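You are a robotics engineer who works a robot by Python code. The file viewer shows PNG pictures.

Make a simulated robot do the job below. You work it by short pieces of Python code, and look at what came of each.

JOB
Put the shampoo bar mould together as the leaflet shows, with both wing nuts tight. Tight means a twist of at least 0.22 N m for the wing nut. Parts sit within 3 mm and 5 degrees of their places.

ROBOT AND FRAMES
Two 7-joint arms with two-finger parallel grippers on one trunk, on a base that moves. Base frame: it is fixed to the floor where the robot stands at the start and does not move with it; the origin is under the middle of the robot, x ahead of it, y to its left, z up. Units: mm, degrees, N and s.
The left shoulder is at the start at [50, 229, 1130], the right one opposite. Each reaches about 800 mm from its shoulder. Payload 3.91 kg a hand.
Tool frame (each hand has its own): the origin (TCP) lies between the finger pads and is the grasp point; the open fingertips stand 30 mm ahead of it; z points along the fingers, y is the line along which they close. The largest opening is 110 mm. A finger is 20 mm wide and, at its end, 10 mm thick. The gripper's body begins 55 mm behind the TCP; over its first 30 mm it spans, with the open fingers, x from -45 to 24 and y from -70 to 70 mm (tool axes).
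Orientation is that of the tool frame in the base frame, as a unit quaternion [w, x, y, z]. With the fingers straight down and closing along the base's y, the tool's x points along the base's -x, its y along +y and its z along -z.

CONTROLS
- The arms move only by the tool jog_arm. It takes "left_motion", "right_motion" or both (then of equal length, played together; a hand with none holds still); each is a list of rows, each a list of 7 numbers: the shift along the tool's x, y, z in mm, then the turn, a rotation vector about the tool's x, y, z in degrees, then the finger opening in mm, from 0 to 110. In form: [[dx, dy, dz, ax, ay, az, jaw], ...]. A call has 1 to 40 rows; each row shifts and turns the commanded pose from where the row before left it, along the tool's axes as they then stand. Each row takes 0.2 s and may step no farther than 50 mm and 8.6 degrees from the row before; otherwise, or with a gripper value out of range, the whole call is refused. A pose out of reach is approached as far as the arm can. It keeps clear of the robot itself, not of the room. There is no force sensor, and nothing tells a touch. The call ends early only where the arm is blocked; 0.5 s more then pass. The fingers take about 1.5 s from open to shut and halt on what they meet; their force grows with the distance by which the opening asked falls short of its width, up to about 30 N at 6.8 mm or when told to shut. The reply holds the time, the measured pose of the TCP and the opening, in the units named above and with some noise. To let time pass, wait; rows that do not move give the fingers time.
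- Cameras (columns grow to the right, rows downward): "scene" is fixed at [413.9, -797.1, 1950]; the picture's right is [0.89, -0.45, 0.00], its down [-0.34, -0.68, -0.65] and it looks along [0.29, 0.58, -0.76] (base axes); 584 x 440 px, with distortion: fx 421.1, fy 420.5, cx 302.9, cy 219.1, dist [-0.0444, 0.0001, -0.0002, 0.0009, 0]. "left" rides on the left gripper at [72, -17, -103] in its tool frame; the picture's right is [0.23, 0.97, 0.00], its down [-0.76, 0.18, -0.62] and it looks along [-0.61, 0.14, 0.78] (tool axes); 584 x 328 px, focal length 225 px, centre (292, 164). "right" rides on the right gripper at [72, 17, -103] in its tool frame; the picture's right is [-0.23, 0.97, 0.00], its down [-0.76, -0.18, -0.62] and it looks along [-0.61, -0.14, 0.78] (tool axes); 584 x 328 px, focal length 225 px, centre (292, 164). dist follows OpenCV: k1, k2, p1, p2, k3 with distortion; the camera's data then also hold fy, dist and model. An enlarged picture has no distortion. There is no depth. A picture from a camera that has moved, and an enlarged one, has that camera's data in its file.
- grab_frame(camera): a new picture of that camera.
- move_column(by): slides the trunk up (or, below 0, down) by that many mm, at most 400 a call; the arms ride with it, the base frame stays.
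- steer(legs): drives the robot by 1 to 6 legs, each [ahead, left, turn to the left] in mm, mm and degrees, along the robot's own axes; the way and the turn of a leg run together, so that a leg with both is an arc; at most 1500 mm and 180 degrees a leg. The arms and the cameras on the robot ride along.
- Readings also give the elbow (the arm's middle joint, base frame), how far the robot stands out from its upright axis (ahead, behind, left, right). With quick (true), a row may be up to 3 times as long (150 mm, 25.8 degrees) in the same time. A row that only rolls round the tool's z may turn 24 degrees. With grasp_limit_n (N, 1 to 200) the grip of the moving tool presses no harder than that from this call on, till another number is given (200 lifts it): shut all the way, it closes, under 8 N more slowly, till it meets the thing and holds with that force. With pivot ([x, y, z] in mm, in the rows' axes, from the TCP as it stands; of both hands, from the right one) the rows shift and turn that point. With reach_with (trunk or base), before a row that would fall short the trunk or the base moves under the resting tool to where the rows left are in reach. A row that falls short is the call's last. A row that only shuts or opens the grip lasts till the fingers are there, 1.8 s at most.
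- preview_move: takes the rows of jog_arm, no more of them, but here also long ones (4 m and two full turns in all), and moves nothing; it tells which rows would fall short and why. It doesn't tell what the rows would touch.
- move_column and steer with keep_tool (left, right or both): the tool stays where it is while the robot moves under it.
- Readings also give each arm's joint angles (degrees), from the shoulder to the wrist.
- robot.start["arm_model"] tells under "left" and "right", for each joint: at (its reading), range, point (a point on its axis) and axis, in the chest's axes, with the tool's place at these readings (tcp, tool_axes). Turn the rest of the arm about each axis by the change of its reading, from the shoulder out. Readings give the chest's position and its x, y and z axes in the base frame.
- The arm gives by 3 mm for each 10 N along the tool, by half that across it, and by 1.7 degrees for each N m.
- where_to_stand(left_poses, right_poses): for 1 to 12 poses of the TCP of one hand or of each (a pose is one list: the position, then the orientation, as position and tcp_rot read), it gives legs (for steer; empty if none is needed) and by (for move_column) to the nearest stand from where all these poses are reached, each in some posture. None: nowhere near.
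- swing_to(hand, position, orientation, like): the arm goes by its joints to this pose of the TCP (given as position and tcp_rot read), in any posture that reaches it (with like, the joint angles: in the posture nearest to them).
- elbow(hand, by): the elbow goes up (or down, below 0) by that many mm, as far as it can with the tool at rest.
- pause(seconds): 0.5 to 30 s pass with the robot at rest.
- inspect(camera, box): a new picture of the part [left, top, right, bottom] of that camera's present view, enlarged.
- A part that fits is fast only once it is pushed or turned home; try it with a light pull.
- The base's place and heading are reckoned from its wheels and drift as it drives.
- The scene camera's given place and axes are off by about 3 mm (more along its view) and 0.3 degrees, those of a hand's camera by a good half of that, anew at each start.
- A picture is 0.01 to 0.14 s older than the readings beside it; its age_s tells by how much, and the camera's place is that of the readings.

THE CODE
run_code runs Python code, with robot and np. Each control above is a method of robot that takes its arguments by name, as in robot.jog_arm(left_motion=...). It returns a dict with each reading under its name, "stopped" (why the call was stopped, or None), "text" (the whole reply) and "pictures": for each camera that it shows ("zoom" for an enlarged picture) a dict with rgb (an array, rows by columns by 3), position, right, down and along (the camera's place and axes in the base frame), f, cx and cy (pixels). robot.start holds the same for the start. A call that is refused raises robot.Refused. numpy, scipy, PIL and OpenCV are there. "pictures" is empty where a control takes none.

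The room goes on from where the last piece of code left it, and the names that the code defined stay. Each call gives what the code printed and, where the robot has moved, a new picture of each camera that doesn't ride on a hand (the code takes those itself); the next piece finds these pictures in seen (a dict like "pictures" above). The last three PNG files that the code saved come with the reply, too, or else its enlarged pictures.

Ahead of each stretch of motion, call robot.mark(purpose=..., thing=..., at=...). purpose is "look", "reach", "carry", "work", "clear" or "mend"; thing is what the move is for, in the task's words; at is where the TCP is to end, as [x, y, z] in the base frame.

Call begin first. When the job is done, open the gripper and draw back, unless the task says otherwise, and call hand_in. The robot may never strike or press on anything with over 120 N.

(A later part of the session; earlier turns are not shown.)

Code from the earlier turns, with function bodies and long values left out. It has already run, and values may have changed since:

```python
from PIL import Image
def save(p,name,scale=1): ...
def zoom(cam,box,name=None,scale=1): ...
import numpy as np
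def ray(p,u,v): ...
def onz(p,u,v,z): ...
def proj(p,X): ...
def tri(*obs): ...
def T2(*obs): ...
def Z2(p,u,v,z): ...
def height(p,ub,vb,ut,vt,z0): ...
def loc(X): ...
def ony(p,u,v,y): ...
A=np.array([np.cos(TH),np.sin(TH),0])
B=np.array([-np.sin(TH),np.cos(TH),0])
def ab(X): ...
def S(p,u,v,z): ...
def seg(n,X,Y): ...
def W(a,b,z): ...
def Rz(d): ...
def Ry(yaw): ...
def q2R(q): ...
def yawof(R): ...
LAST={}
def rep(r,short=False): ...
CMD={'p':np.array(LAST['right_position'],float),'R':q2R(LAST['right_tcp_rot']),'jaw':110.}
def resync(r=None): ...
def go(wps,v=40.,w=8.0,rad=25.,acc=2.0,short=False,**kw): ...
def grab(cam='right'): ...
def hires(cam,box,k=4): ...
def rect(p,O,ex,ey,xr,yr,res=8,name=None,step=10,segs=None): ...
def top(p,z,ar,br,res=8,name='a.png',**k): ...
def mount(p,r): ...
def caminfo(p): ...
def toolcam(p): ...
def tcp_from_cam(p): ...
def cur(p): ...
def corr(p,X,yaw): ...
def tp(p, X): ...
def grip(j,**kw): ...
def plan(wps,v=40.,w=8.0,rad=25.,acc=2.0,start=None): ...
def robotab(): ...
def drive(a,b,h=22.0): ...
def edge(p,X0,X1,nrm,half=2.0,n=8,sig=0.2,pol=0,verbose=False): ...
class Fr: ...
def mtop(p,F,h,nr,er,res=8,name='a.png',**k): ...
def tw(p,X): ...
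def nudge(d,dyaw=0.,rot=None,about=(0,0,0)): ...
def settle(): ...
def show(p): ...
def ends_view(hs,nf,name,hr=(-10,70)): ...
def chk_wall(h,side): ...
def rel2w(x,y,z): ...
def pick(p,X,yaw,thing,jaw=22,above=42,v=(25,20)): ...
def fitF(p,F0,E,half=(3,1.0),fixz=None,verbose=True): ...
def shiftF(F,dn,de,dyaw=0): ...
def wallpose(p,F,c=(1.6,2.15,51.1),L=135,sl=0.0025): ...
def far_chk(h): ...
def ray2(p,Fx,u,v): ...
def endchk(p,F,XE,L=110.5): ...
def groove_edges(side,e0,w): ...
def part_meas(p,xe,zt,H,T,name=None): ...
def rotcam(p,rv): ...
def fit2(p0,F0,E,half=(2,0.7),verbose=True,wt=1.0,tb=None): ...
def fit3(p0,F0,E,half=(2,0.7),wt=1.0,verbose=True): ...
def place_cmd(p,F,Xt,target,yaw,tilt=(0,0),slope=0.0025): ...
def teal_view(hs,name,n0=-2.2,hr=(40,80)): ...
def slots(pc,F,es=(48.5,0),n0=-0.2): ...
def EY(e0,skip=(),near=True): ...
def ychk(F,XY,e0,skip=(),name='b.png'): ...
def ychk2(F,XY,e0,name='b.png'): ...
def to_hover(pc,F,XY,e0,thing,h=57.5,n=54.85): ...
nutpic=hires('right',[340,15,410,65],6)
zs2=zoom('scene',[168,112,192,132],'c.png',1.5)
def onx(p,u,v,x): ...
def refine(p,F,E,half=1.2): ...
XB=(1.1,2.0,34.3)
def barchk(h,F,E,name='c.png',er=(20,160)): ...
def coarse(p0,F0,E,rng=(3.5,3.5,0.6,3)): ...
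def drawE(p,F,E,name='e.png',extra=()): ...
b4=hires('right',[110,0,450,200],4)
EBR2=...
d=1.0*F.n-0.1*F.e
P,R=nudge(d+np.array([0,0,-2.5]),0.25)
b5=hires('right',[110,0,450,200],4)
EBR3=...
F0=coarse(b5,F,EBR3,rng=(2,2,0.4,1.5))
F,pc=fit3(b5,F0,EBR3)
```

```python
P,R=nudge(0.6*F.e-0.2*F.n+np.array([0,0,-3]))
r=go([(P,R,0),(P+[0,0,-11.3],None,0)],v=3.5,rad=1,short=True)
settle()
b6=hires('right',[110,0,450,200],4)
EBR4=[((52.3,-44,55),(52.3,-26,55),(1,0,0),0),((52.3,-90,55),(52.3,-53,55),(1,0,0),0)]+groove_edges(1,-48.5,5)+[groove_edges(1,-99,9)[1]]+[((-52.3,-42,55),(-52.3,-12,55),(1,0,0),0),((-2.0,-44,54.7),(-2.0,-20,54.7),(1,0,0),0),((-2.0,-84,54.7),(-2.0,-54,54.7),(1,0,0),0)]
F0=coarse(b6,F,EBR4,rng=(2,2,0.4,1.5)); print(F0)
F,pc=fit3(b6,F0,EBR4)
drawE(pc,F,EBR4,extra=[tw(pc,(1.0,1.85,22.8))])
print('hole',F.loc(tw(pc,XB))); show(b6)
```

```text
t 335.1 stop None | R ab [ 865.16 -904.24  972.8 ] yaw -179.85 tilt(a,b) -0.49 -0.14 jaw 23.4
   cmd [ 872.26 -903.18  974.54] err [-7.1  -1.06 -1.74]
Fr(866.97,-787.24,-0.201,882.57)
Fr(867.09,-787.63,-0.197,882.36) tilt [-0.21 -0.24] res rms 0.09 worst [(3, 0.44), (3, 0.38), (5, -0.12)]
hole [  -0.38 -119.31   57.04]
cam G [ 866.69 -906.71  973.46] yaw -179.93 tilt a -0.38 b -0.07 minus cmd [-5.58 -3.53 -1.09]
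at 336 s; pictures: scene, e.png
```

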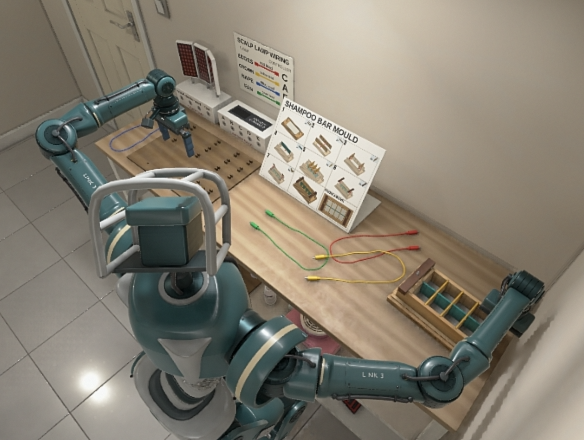

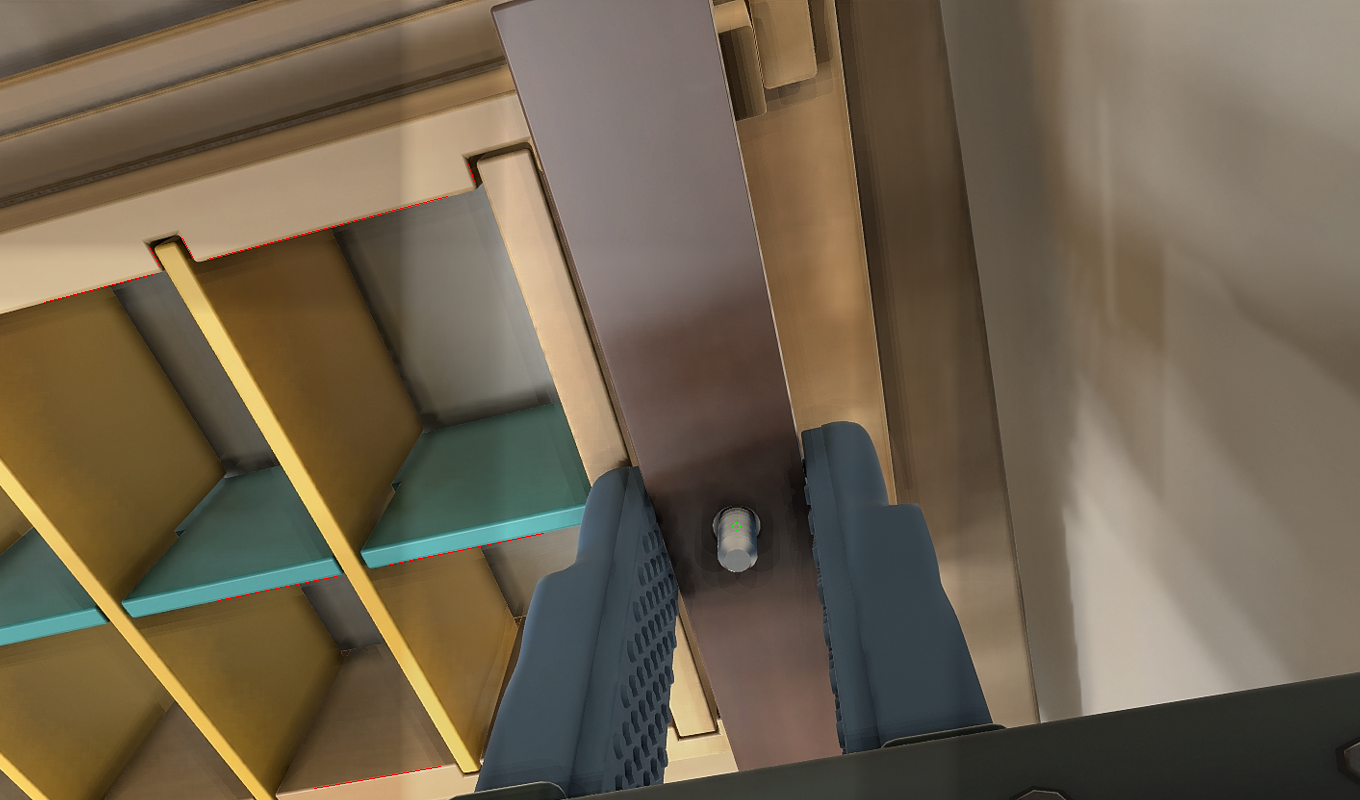

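```python
P=CMD['p']+[0,0,-3.4]
robot.mark(purpose='work',thing='second clamp bar',at=P.tolist())
r=go([(P,None,0)],v=2,short=True)
settle()
b7=hires('right',[110,0,450,200],4)
F_,pc=fit3(b7,F,EBR4); print('hole',F_.loc(tw(pc,XB)))
assert F_.loc(tw(pc,XB))[2]<56
robot.mark(purpose='clear',thing='second clamp bar',at=(P+[0,0,48]).tolist())
grip(36)
r=go([(P+[0,0,48],None,36)],v=16,short=True)
settle()
b8=hires('right',[110,0,450,200],4)
F0=coarse(b8,F,EBR2,rng=(2,2,0.4,2)); 
F,pc=fit3(b8,F0,EBR2)
drawE(pc,F,EBR2,extra=[F(0,-119.3,78.4)])
mtop(pc,F,66.5,(-80,80),(-150,-60),7,'a.png')
```

```text
t 336.6 stop None | R ab [ 865.27 -905.58  971.  ] yaw -179.74 tilt(a,b) -0.27 -0.18 jaw 23.4
   cmd [ 872.26 -903.18  971.14] err [-6.99 -2.4  -0.14]
Fr(866.28,-787.75,-0.114,882.34) tilt [-0.19 -0.25] res rms 0.09 worst [(3, 0.44), (3, 0.4), (5, -0.16)]
hole [  -0.2  -119.34   55.12]
t 337.7 stop None | R ab [ 865.1  -905.72  970.7 ] yaw -179.85 tilt(a,b) -0.27 -0.18 jaw 36.3
t 339.1 stop None | R ab [ 865.8  -904.28 1017.7 ] yaw -179.74 tilt(a,b) -0.27 -0.18 jaw 36.4
   cmd [ 872.26 -903.18 1019.14] err [-6.47 -1.1  -1.44]
Fr(866.45,-787.26,-0.231,880.34) tilt [-0.17 -0.35] res rms 0.12 worst [(5, -0.26), (7, 0.26), (5, -0.23)]
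at 340 s; pictures: scene, e.png, a.png
```

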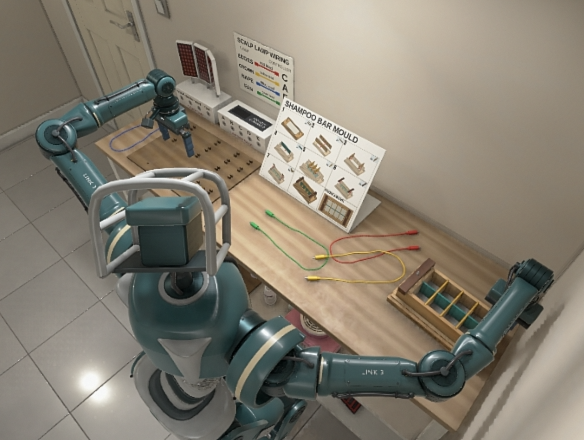

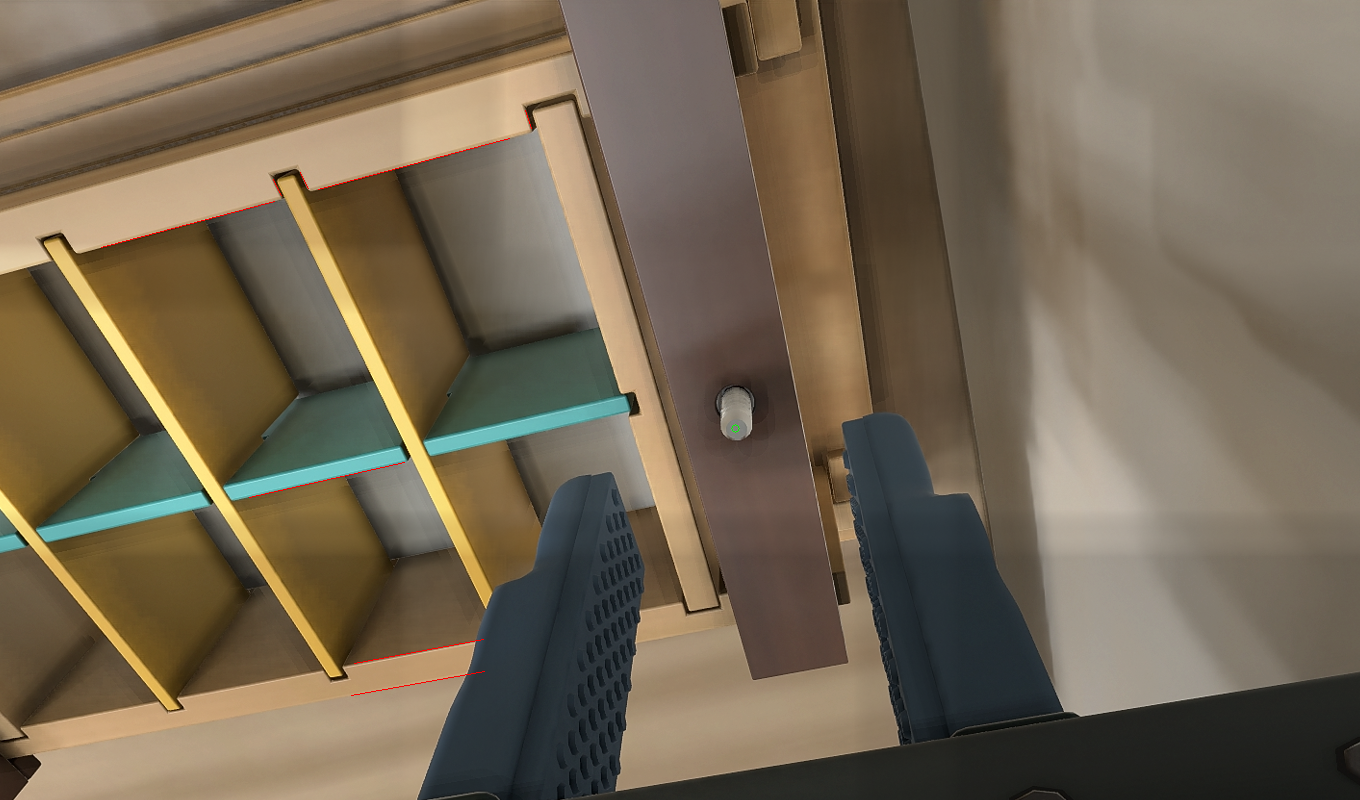

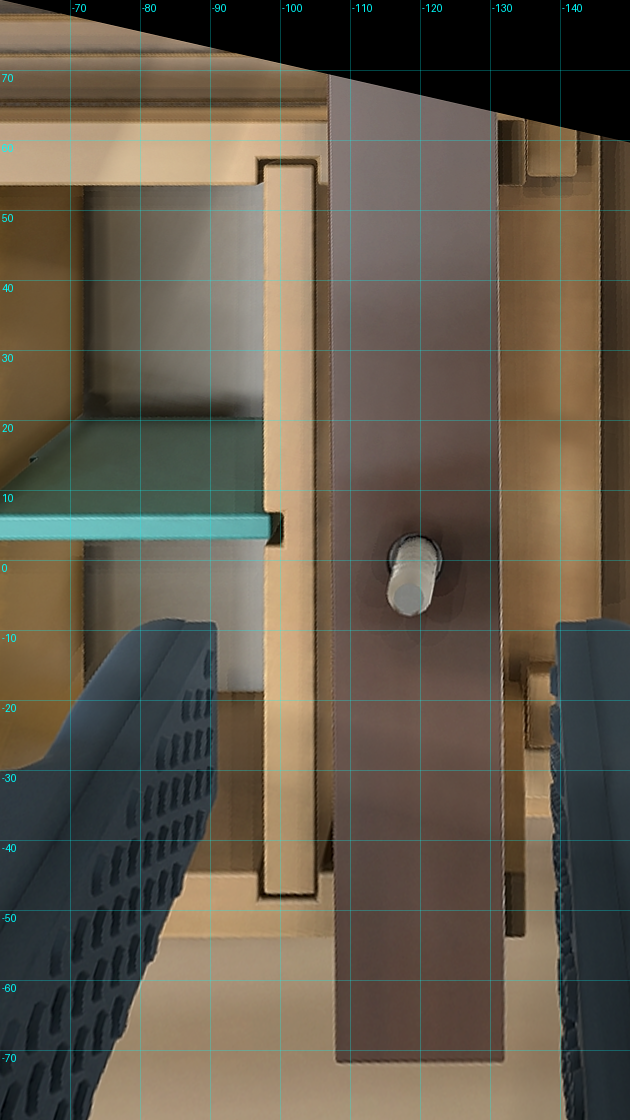

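```python
print(ab(LAST['left_position']),robotab(),ab(LAST['right elbow']) if 'right elbow' in LAST else [k for k in LAST.keys()])
print(LAST['text'])
ra=robotab()
rows,end=plan([(CMD['p']+W(-40,60,6),None,30),(W(ra[0]+403,ra[1]+27,990),-77,30)],v=40,rad=40)
print(len(rows),robot.preview_move(right_motion=rows)['text'])
z=zoom('scene',[150,120,260,230],'z.png')
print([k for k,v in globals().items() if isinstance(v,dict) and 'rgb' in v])
```

```text
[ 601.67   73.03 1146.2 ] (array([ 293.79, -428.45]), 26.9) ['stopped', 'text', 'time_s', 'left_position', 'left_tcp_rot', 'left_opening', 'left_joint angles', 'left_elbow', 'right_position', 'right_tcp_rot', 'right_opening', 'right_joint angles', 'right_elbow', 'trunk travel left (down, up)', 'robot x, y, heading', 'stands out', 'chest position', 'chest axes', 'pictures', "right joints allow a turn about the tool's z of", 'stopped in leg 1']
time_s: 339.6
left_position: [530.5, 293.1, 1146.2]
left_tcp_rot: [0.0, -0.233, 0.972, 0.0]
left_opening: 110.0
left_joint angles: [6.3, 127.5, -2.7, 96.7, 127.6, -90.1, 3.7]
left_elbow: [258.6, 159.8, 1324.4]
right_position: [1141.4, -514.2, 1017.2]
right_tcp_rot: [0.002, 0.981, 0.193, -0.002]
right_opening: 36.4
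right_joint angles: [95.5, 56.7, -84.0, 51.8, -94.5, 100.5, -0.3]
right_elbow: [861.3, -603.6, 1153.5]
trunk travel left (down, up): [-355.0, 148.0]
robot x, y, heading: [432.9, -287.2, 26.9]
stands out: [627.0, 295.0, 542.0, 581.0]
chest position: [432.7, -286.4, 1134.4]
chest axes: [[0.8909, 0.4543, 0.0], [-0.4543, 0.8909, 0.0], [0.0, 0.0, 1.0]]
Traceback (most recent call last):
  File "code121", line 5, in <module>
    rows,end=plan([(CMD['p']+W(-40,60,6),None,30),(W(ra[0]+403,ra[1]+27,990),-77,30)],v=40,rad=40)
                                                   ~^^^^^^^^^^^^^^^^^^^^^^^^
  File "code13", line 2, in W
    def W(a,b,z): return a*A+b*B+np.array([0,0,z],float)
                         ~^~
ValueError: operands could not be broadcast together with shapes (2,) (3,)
at 340 s; pictures: none, as the robot has not moved
```

```python
ra=robotab()[0]
rows,end=plan([(CMD['p']+W(-40,60,6),None,30),(W(ra[0]+403,ra[1]+27,990),-77,30)],v=40,rad=40)
print(len(rows),robot.preview_move(right_motion=rows)['text'])
z=zoom('scene',[150,120,260,230],'z.png')
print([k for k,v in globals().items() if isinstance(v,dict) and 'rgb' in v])
```

```text
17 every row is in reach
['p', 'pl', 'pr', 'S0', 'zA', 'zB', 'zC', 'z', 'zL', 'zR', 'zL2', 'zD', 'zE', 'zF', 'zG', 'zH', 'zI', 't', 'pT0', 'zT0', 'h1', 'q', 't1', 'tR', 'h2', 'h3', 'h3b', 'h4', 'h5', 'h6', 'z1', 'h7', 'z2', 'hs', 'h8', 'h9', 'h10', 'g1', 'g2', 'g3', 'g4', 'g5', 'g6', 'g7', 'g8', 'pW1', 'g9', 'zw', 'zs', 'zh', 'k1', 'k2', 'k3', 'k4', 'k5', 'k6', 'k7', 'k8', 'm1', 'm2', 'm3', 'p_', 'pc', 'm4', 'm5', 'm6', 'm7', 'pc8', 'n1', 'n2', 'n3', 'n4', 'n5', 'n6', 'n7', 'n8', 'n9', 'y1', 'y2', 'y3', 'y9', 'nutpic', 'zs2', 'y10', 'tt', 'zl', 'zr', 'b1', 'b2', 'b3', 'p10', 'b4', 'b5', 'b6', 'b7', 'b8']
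at 340 s; pictures: scene, z.png
```

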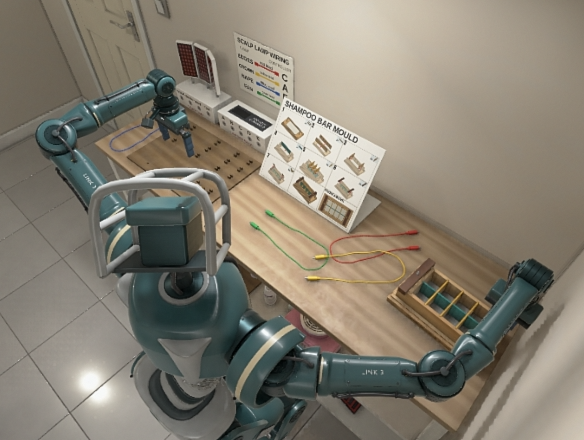

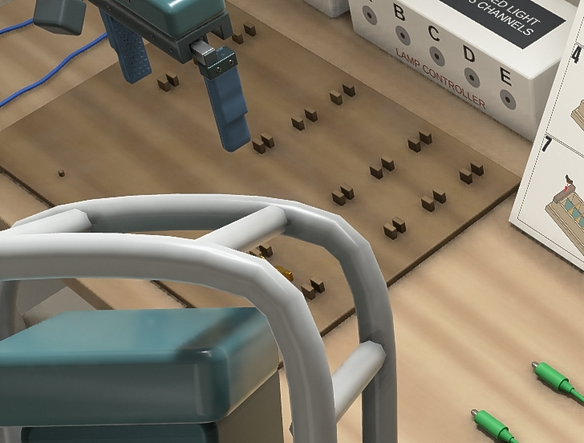

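```python
robot.mark(purpose='reach',thing='first wing nut',at=W(657,107,905).tolist())
r=go([(CMD['p']+W(-40,60,6),None,30),(W(ra[0]+405,ra[1]+27,985),-77,30)],v=40,rad=40)
assert r['stopped'] is None
r=drive(254,80,26.9)
print(r['stopped'])
settle()
w1=hires('right',[150,0,430,200],4); save(w1,'e.png') if False else Image.fromarray(w1['rgb']).save('e.png')
show(w1)
top(w1,878,(600,720),(50,170),7,'a.png')
```

```text
t 343.4 stop None | R ab [ 698.99 -398.57  981.6 ] yaw -77.79 tilt(a,b) 0.22 -0.26 jaw 30.5
   joints [ 89.9  16.7 -83.7 100.4 -89.1  96.5 -13.4] elbow [ 671.41 -695.88 1136.4 ] robot [ 293.79 -428.45] 4.9 chest z 1135.8 out [464.0, 295.0, 542.0, 352.0]
   cmd [ 698.79 -401.45  985.  ] err [ 0.2   2.89 -3.4 ]
t 348.2 stop None | R ab [657.68 108.1  980.9 ] yaw -77.69 tilt(a,b) 0.22 -0.26 jaw 30.5
   joints [ 89.9  16.8 -83.7 100.4 -89.1  96.5 -13.3] elbow [ 632.02 -187.94 1136.1 ] robot [250.7   76.46] 5.2 chest z 1137.4 out [464.0, 295.0, 542.0, 352.0]
   cmd [658.61 106.53 985.  ] err [-0.93  1.57 -4.1 ] yaw -76.70
None
cam G [660.22 108.92 981.66] yaw -77.73 tilt a 0.20 b -0.28 minus cmd [ 1.61  2.39 -3.34]
at 349 s; pictures: scene, e.png, a.png
```

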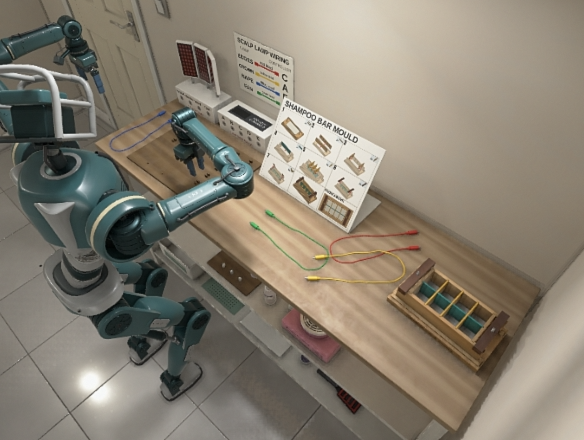

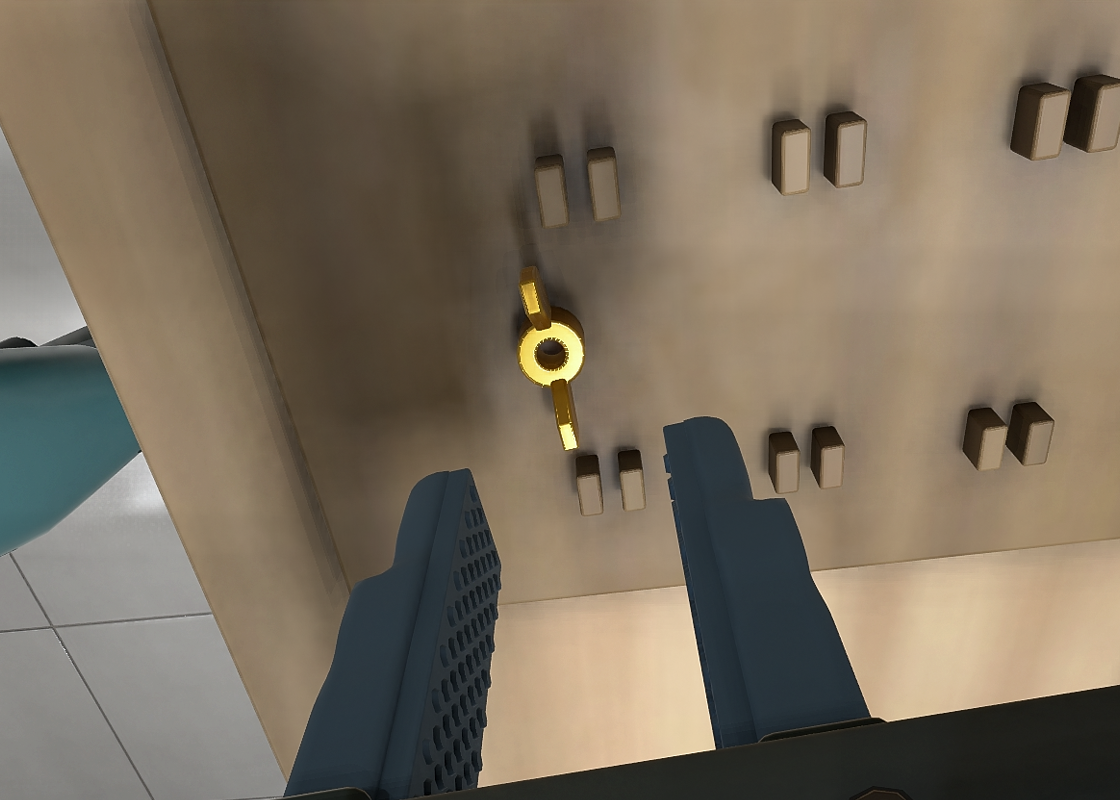

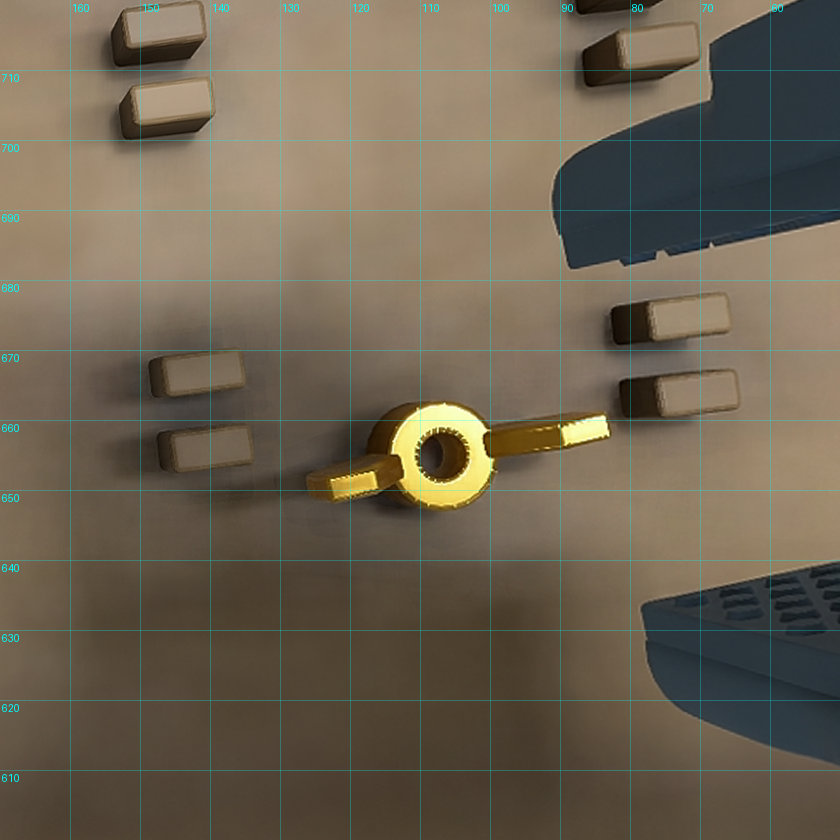

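```python
S=seen['scene']
uv=proj(S,np.array([W(643.4,79.5,880)]))[0]; print(uv)
zn=zoom('scene',[uv[0]-20,uv[1]-15,uv[0]+20,uv[1]+15],'z.png')
for nm in ('nutpic','y9','y10','b1','b2'):
    p=globals()[nm]; print(nm,p['rgb'].shape,ab(p['position']),p['f'])
Image.fromarray(nutpic['rgb']).save('a.png')
w1z=zoom('right',[262,55,312,120],'e.png')
```

```text
[200.62 187.65]
nutpic (300, 420, 3) [ 765.93  506.56 1089.3 ] 1350.6
y9 (800, 1360, 3) [ 922.95 -825.56 1114.2 ] 900.4
y10 (800, 1600, 3) [ 942.36 -769.23 1114.9 ] 900.4
b1 (800, 960, 3) [ 730.33  392.28 1074.9 ] 900.4
b2 (800, 720, 3) [ 732.47  387.96 1008.9 ] 900.4
at 349 s; pictures: z.png, a.png, e.png
```

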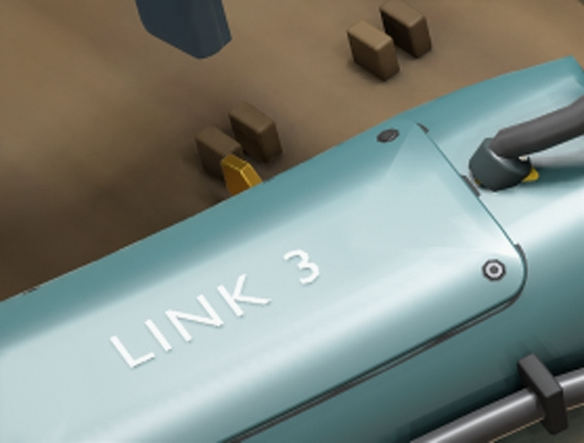

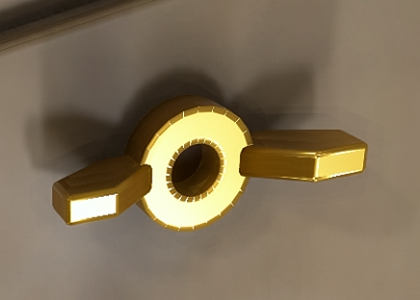

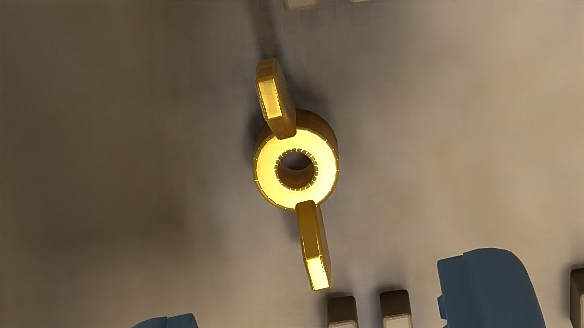

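```python
uv=proj(S,np.array([W(838.9,425.7,880)]))[0]; print(uv)
zn=zoom('scene',[uv[0]-16,uv[1]-12,uv[0]+16,uv[1]+12],'z.png')
print(zn['f'])
uv=proj(zs2,np.array([W(838.9,425.7,880)]))[0]; print(uv, zs2['f'])
Image.fromarray(zs2['rgb']).save('a.png')
# side profile from nutpic
print(nutpic['cx'],nutpic['cy'])
```

```text
[183.49 123.85]
6211.7
[344.95 250.15] 6211.7
-288.0 894.0
at 349 s; pictures: z.png, a.png
```

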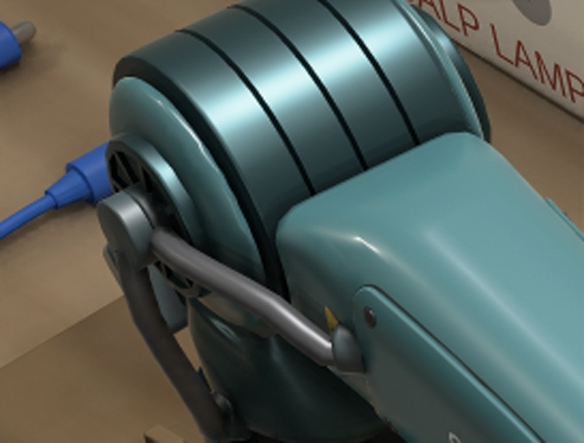

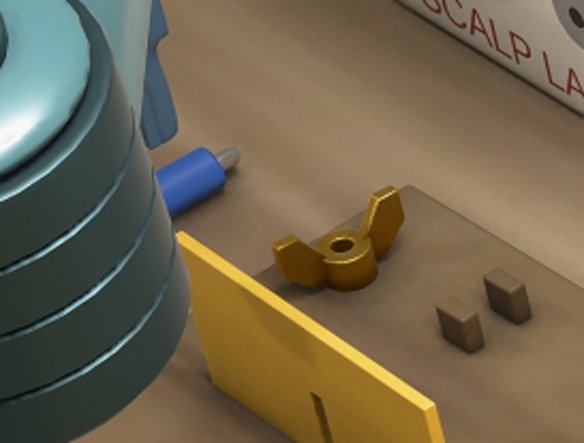

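```python
# hub top centre in zs2 at (342,245)
X=onz(zs2,342,245,879.0); print(ab(X))
Rw=Rz(0)
for yw in (-8,0,8):
    d=Rz(yw)@A
    im=rect(zs2,X-1.75*(Rz(yw)@B),d,np.array([0,0,1.]),(-28,28),(-16,18),12,'p%d.png'%yw,step=5)
ims=[Image.open('p%d.png'%yw) for yw in (-8,0,8)]
I=Image.new('RGB',(ims[0].width,ims[0].height*3))
for i,m in enumerate(ims): I.paste(m,(0,i*m.height))
I.save('a.png')
top(w1z,878,(640,670),(78,132),18,'e.png')
```

```text
[840.49 429.44 879.  ]
at 349 s; pictures: p8.png, a.png, e.png
```

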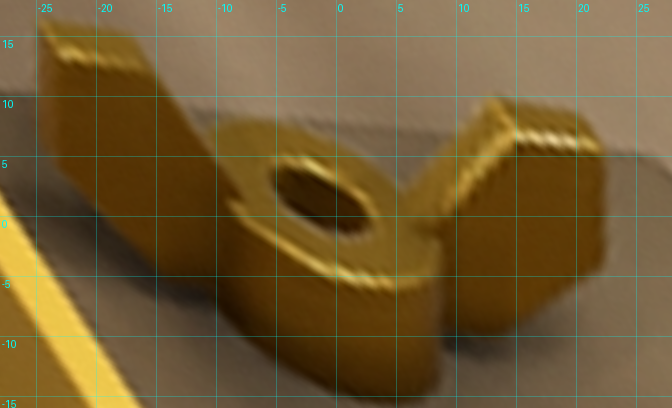

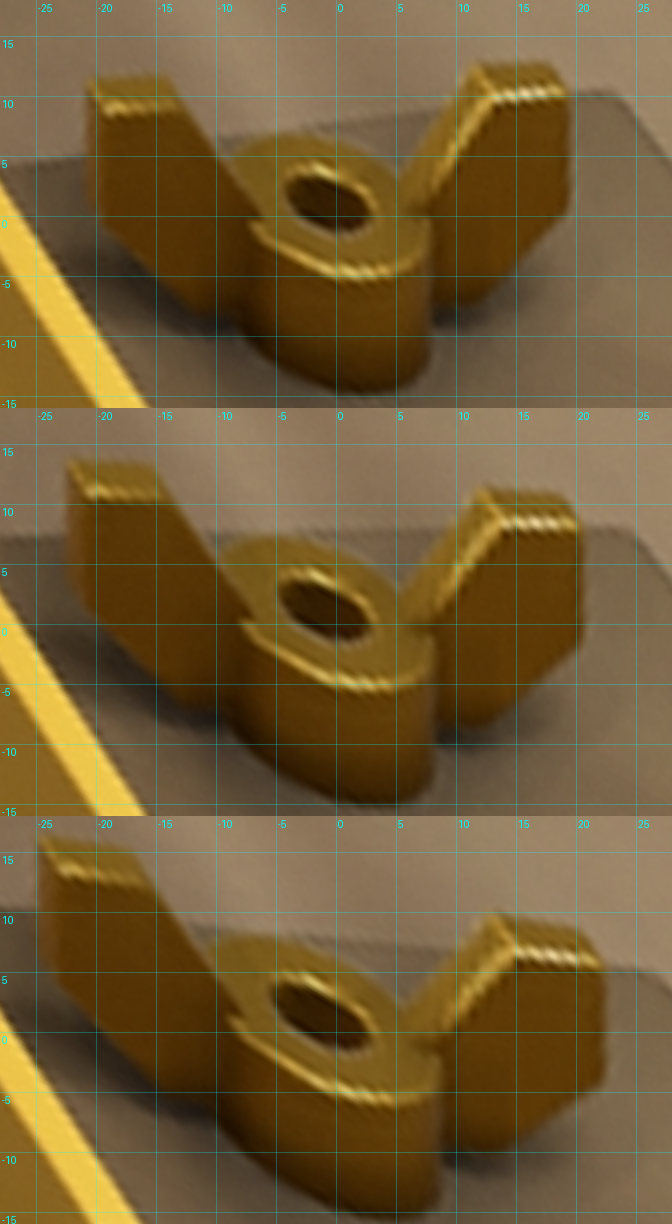

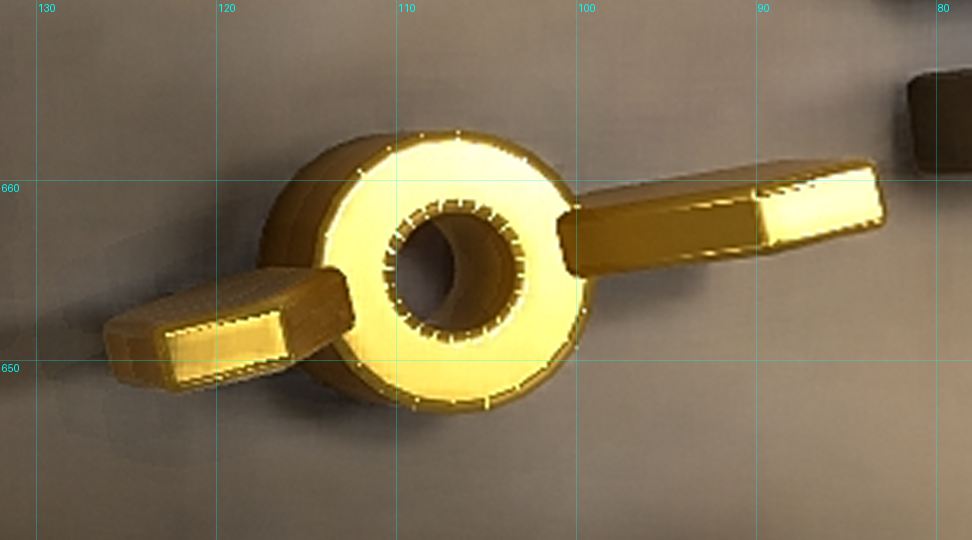

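```python
Xn=W(654.95,106.6,877)
Pg,Rg=corr(w1,Xn+[0,0,-10+2.5+31.5],-76.4)
robot.mark(purpose='reach',thing='first wing nut',at=Pg.tolist())
r=go([(Pg+[0,0,22],Rg,28)],v=20,short=True)
settle()
w2=hires('right',[220,40,360,180],6); Image.fromarray(w2['rgb']).save('e.png'); show(w2)
top(w2,877,(635,675),(78,132),18,'a.png')
```

```text
t 350.1 stop None | R ab [652.22 105.24 921.3 ] yaw -76.51 tilt(a,b) 0.22 -0.26 jaw 28.4
   cmd [653.34 104.21 926.34] err [-1.13  1.03 -5.04]
cam G [654.05 106.77 922.86] yaw -76.54 tilt a 0.08 b -0.29 minus cmd [ 0.7   2.57 -3.48]
at 351 s; pictures: scene, e.png, a.png
```

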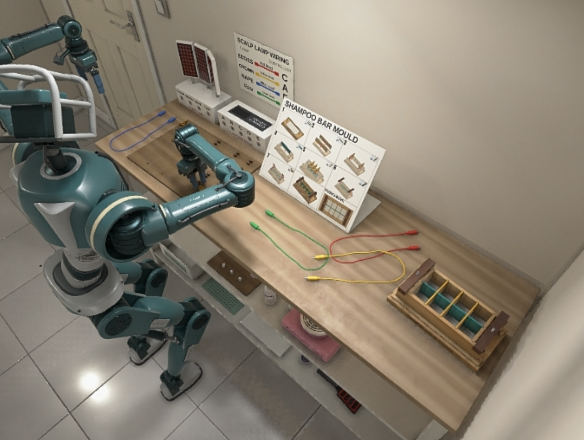

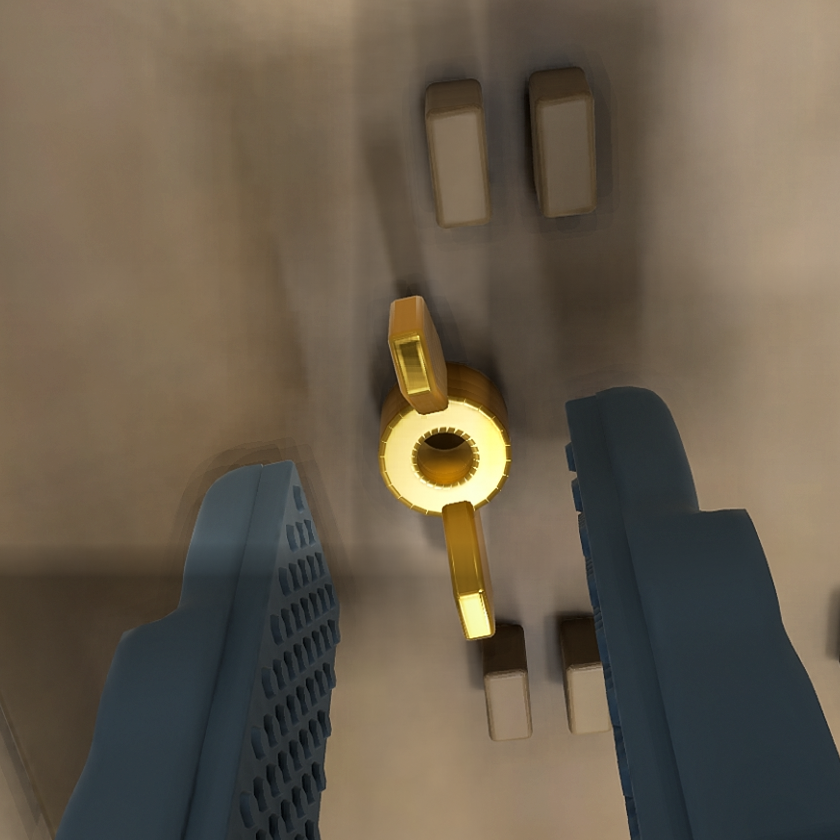

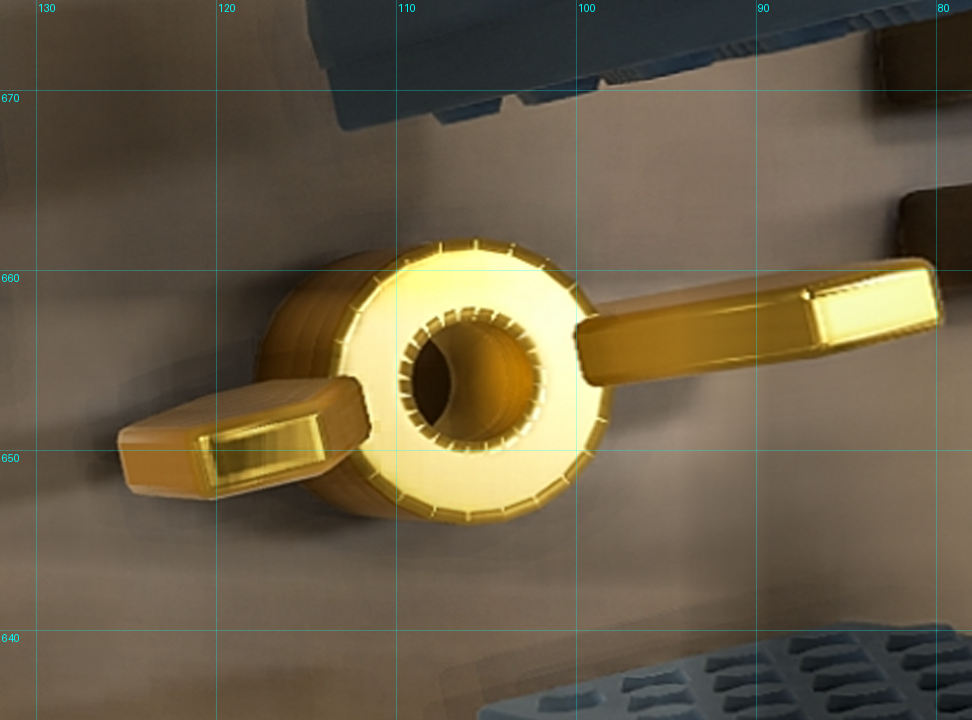

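```python
Xn=W(653.85,105.8,877)
Pg,Rg=corr(w2,Xn+[0,0,-10+2.5+31.5],-76.4)
r=go([(Pg,CMD['R'],22)],v=9,short=True)
grip(0)
w3=hires('right',[240,70,340,190],6); Image.fromarray(w3['rgb']).save('e.png'); show(w3)
robot.mark(purpose='carry',thing='first wing nut',at=W(872,-668,1000).tolist())
r=go([(Pg+[0,0,100],None,0)],v=25,short=True)
settle()
w4=hires('right',[240,70,340,190],6); Image.fromarray(w4['rgb']).save('a.png')
T=toolcam(w4)
rect(T,np.array([0,0,24.]),np.array([0,1.,0]),np.array([1.,0,0]),(-20,24),(-30,26),16,'z.png',step=5)
```

```text
t 351.9 stop None | R ab [654.74 104.54 899.8 ] yaw -76.51 tilt(a,b) 0.22 -0.26 jaw 22.4
   cmd [653.15 103.23 904.48] err [ 1.59  1.31 -4.68]
t 352.5 stop None | R ab [654.74 104.54 899.8 ] yaw -76.51 tilt(a,b) 0.22 -0.26 jaw 15.0
cam G [654.34 104.53 900.28] yaw -76.53 tilt a 0.14 b -0.30 minus cmd [ 1.19  1.3  -4.2 ]
t 354.1 stop None | R ab [ 652.96  104.94 1001.6 ] yaw -76.51 tilt(a,b) 0.22 -0.26 jaw 15.0
   cmd [ 653.15  103.23 1004.48] err [-0.19  1.71 -2.88]
at 355 s; pictures: scene, e.png, a.png, z.png
```

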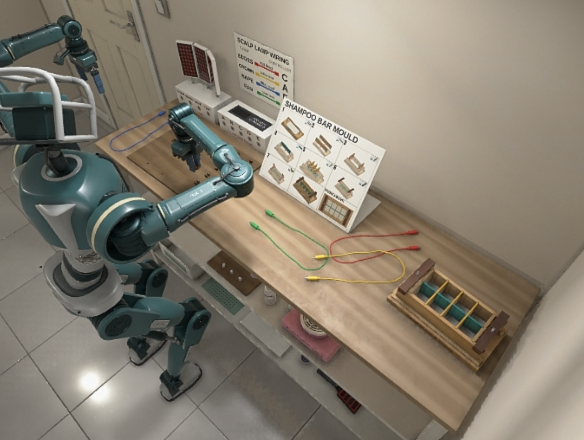

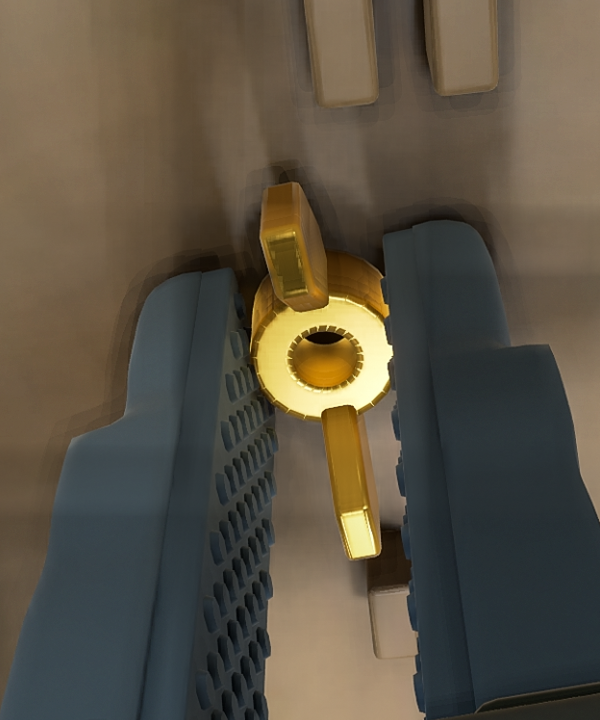

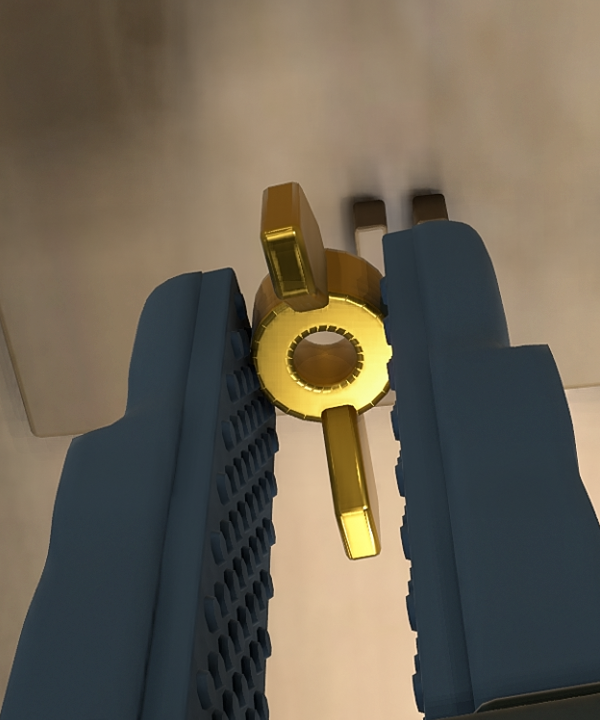

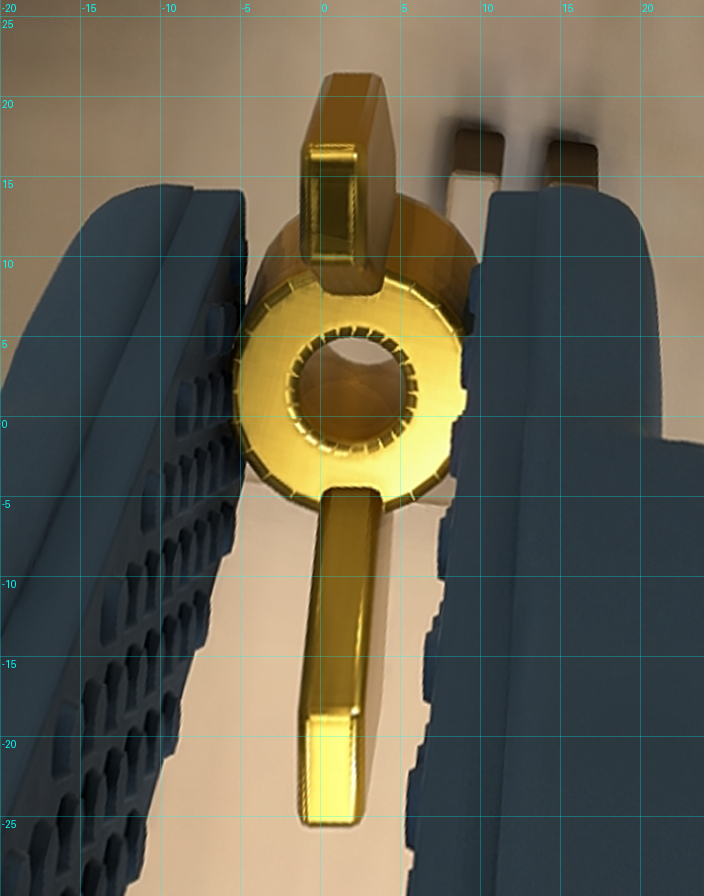

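```python
XN=(1.45,2.0,34.3)
r=drive(283,-279,27.2)
assert r['stopped'] is None and r['right_opening']>14
r=go([(W(780,-480,1030),-80,0),(W(880,-661,1025),-84.5-5,0)],v=40,rad=80)
settle()
w5=hires('right',[110,0,470,200],4); Image.fromarray(w5['rgb']).save('e.png'); show(w5)
F0=Fr(877,-782,0.2,882.3)
mtop(w5,F0,55,(-80,80),(50,170),6,'a.png')
print(LAST["right joints allow a turn about the tool's z of"])
```

```text
t 358.4 stop None | R ab [ 680.99 -251.19 1001.6 ] yaw -76.41 tilt(a,b) 0.22 -0.26 jaw 15.0
   joints [ 92.   17.1 -81.5 101.3 -86.4  98.8 -13.6] elbow [ 660.51 -544.8  1143.  ] robot [ 284.02 -280.2 ] 5.4 chest z 1130.3 out [459.0, 295.0, 542.0, 356.0]
   cmd [ 682.62 -251.8  1004.48] err [-1.64  0.61 -2.88] yaw -75.28
t 361.6 stop None | R ab [ 872.79 -664.87 1023.4 ] yaw -90.40 tilt(a,b) 0.13 -0.19 jaw 15.0
   joints [ 93.6  51.7 -79.5  60.3 -94.8 102.7 -75.9] elbow [ 579.74 -714.82 1148.1 ] robot [ 284.07 -280.33] 5.4 chest z 1132.8 out [608.0, 295.0, 542.0, 523.0]
   cmd [ 880. -661. 1025.] err [-7.21 -3.87 -1.6 ]
cam G [ 874.69 -663.09 1023.56] yaw -90.49 tilt a -0.04 b -0.18 minus cmd [-5.31 -2.09 -1.44]
[250.0, -90.0]
at 362 s; pictures: scene, e.png, a.png
```

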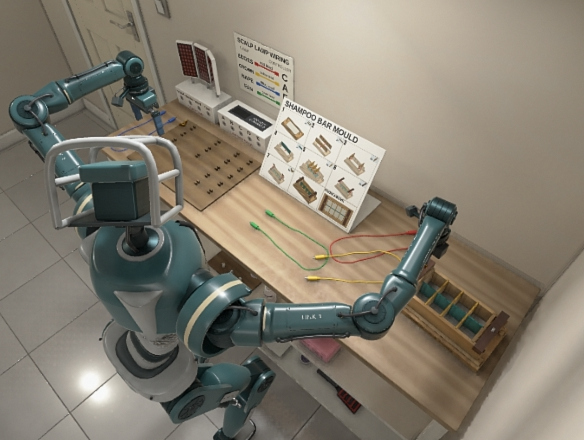

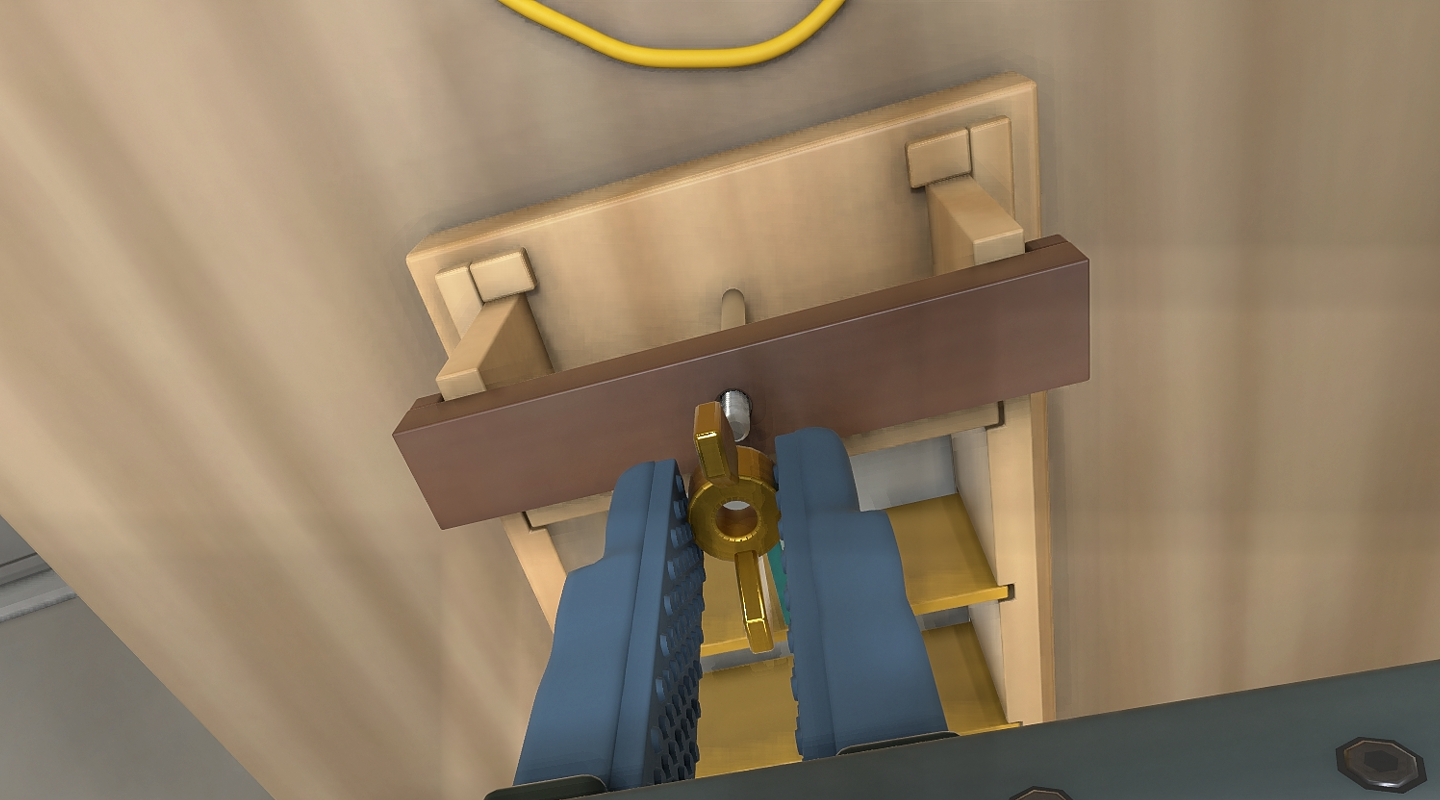

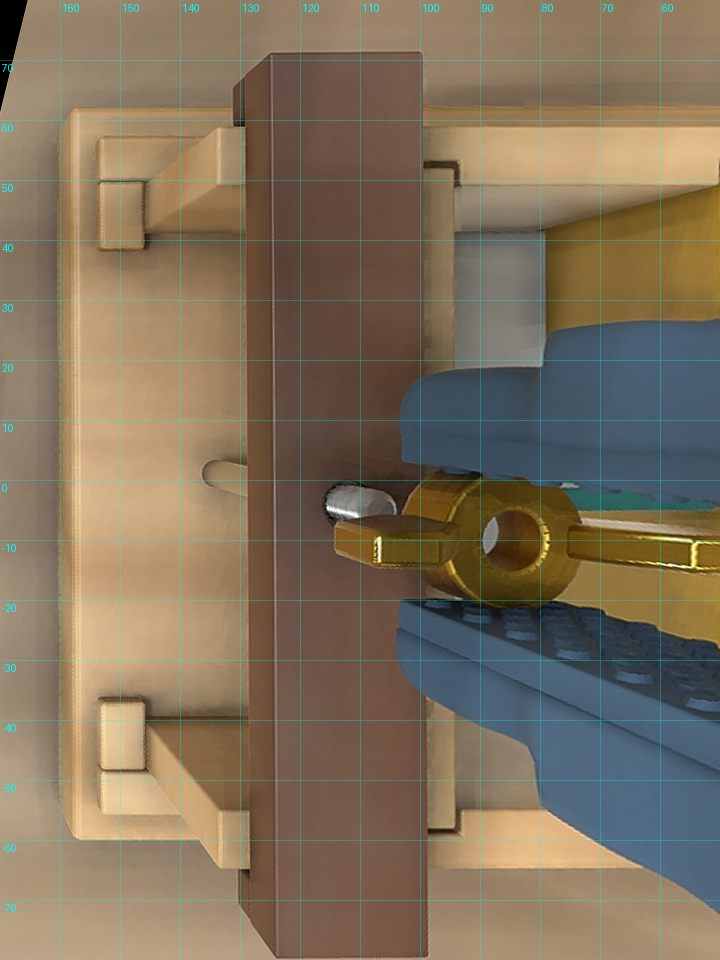

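```python
F0=shiftF(F0,-2.7,-1.2,0.0)
EN=[((52.3,56,55),(52.3,90,55),(1,0,0),0),((-52.3,80,55),(-52.3,92,55),(1,0,0),0),((-62.3,70,55),(-62.3,96,55),(1,0,0),0),
    ((53.5,135,55),(61,135,55),(0,1,0),0),((-53.5,135,55),(-61,135,55),(0,1,0),0),groove_edges(1,99,9)[0],groove_edges(-1,99,9)[0],((52.3,8,55),(52.3,42,55),(1,0,0),0)]+groove_edges(1,48.5,5)
F,pc=fit3(w5,F0,EN,half=(1.2,0.6))
drawE(pc,F,EN,extra=[F(0,119,78.4),F(0,119,0)])
mtop(pc,F,78.4,(-15,15),(104,134),24,'a.png',step=5)
mtop(pc,F,66.5,(-15,15),(104,134),24,'z.png',step=5)
print('nut',F.loc(tw(pc,XN)))
```

```text
Fr(872.78,-784.27,0.187,882.22) tilt [ 0.39 -0.26] res rms 0.14 worst [(6, 0.63), (6, 0.59), (3, 0.36)]
nut [  1.06 121.22 107.47]
at 362 s; pictures: e.png, a.png, z.png
```

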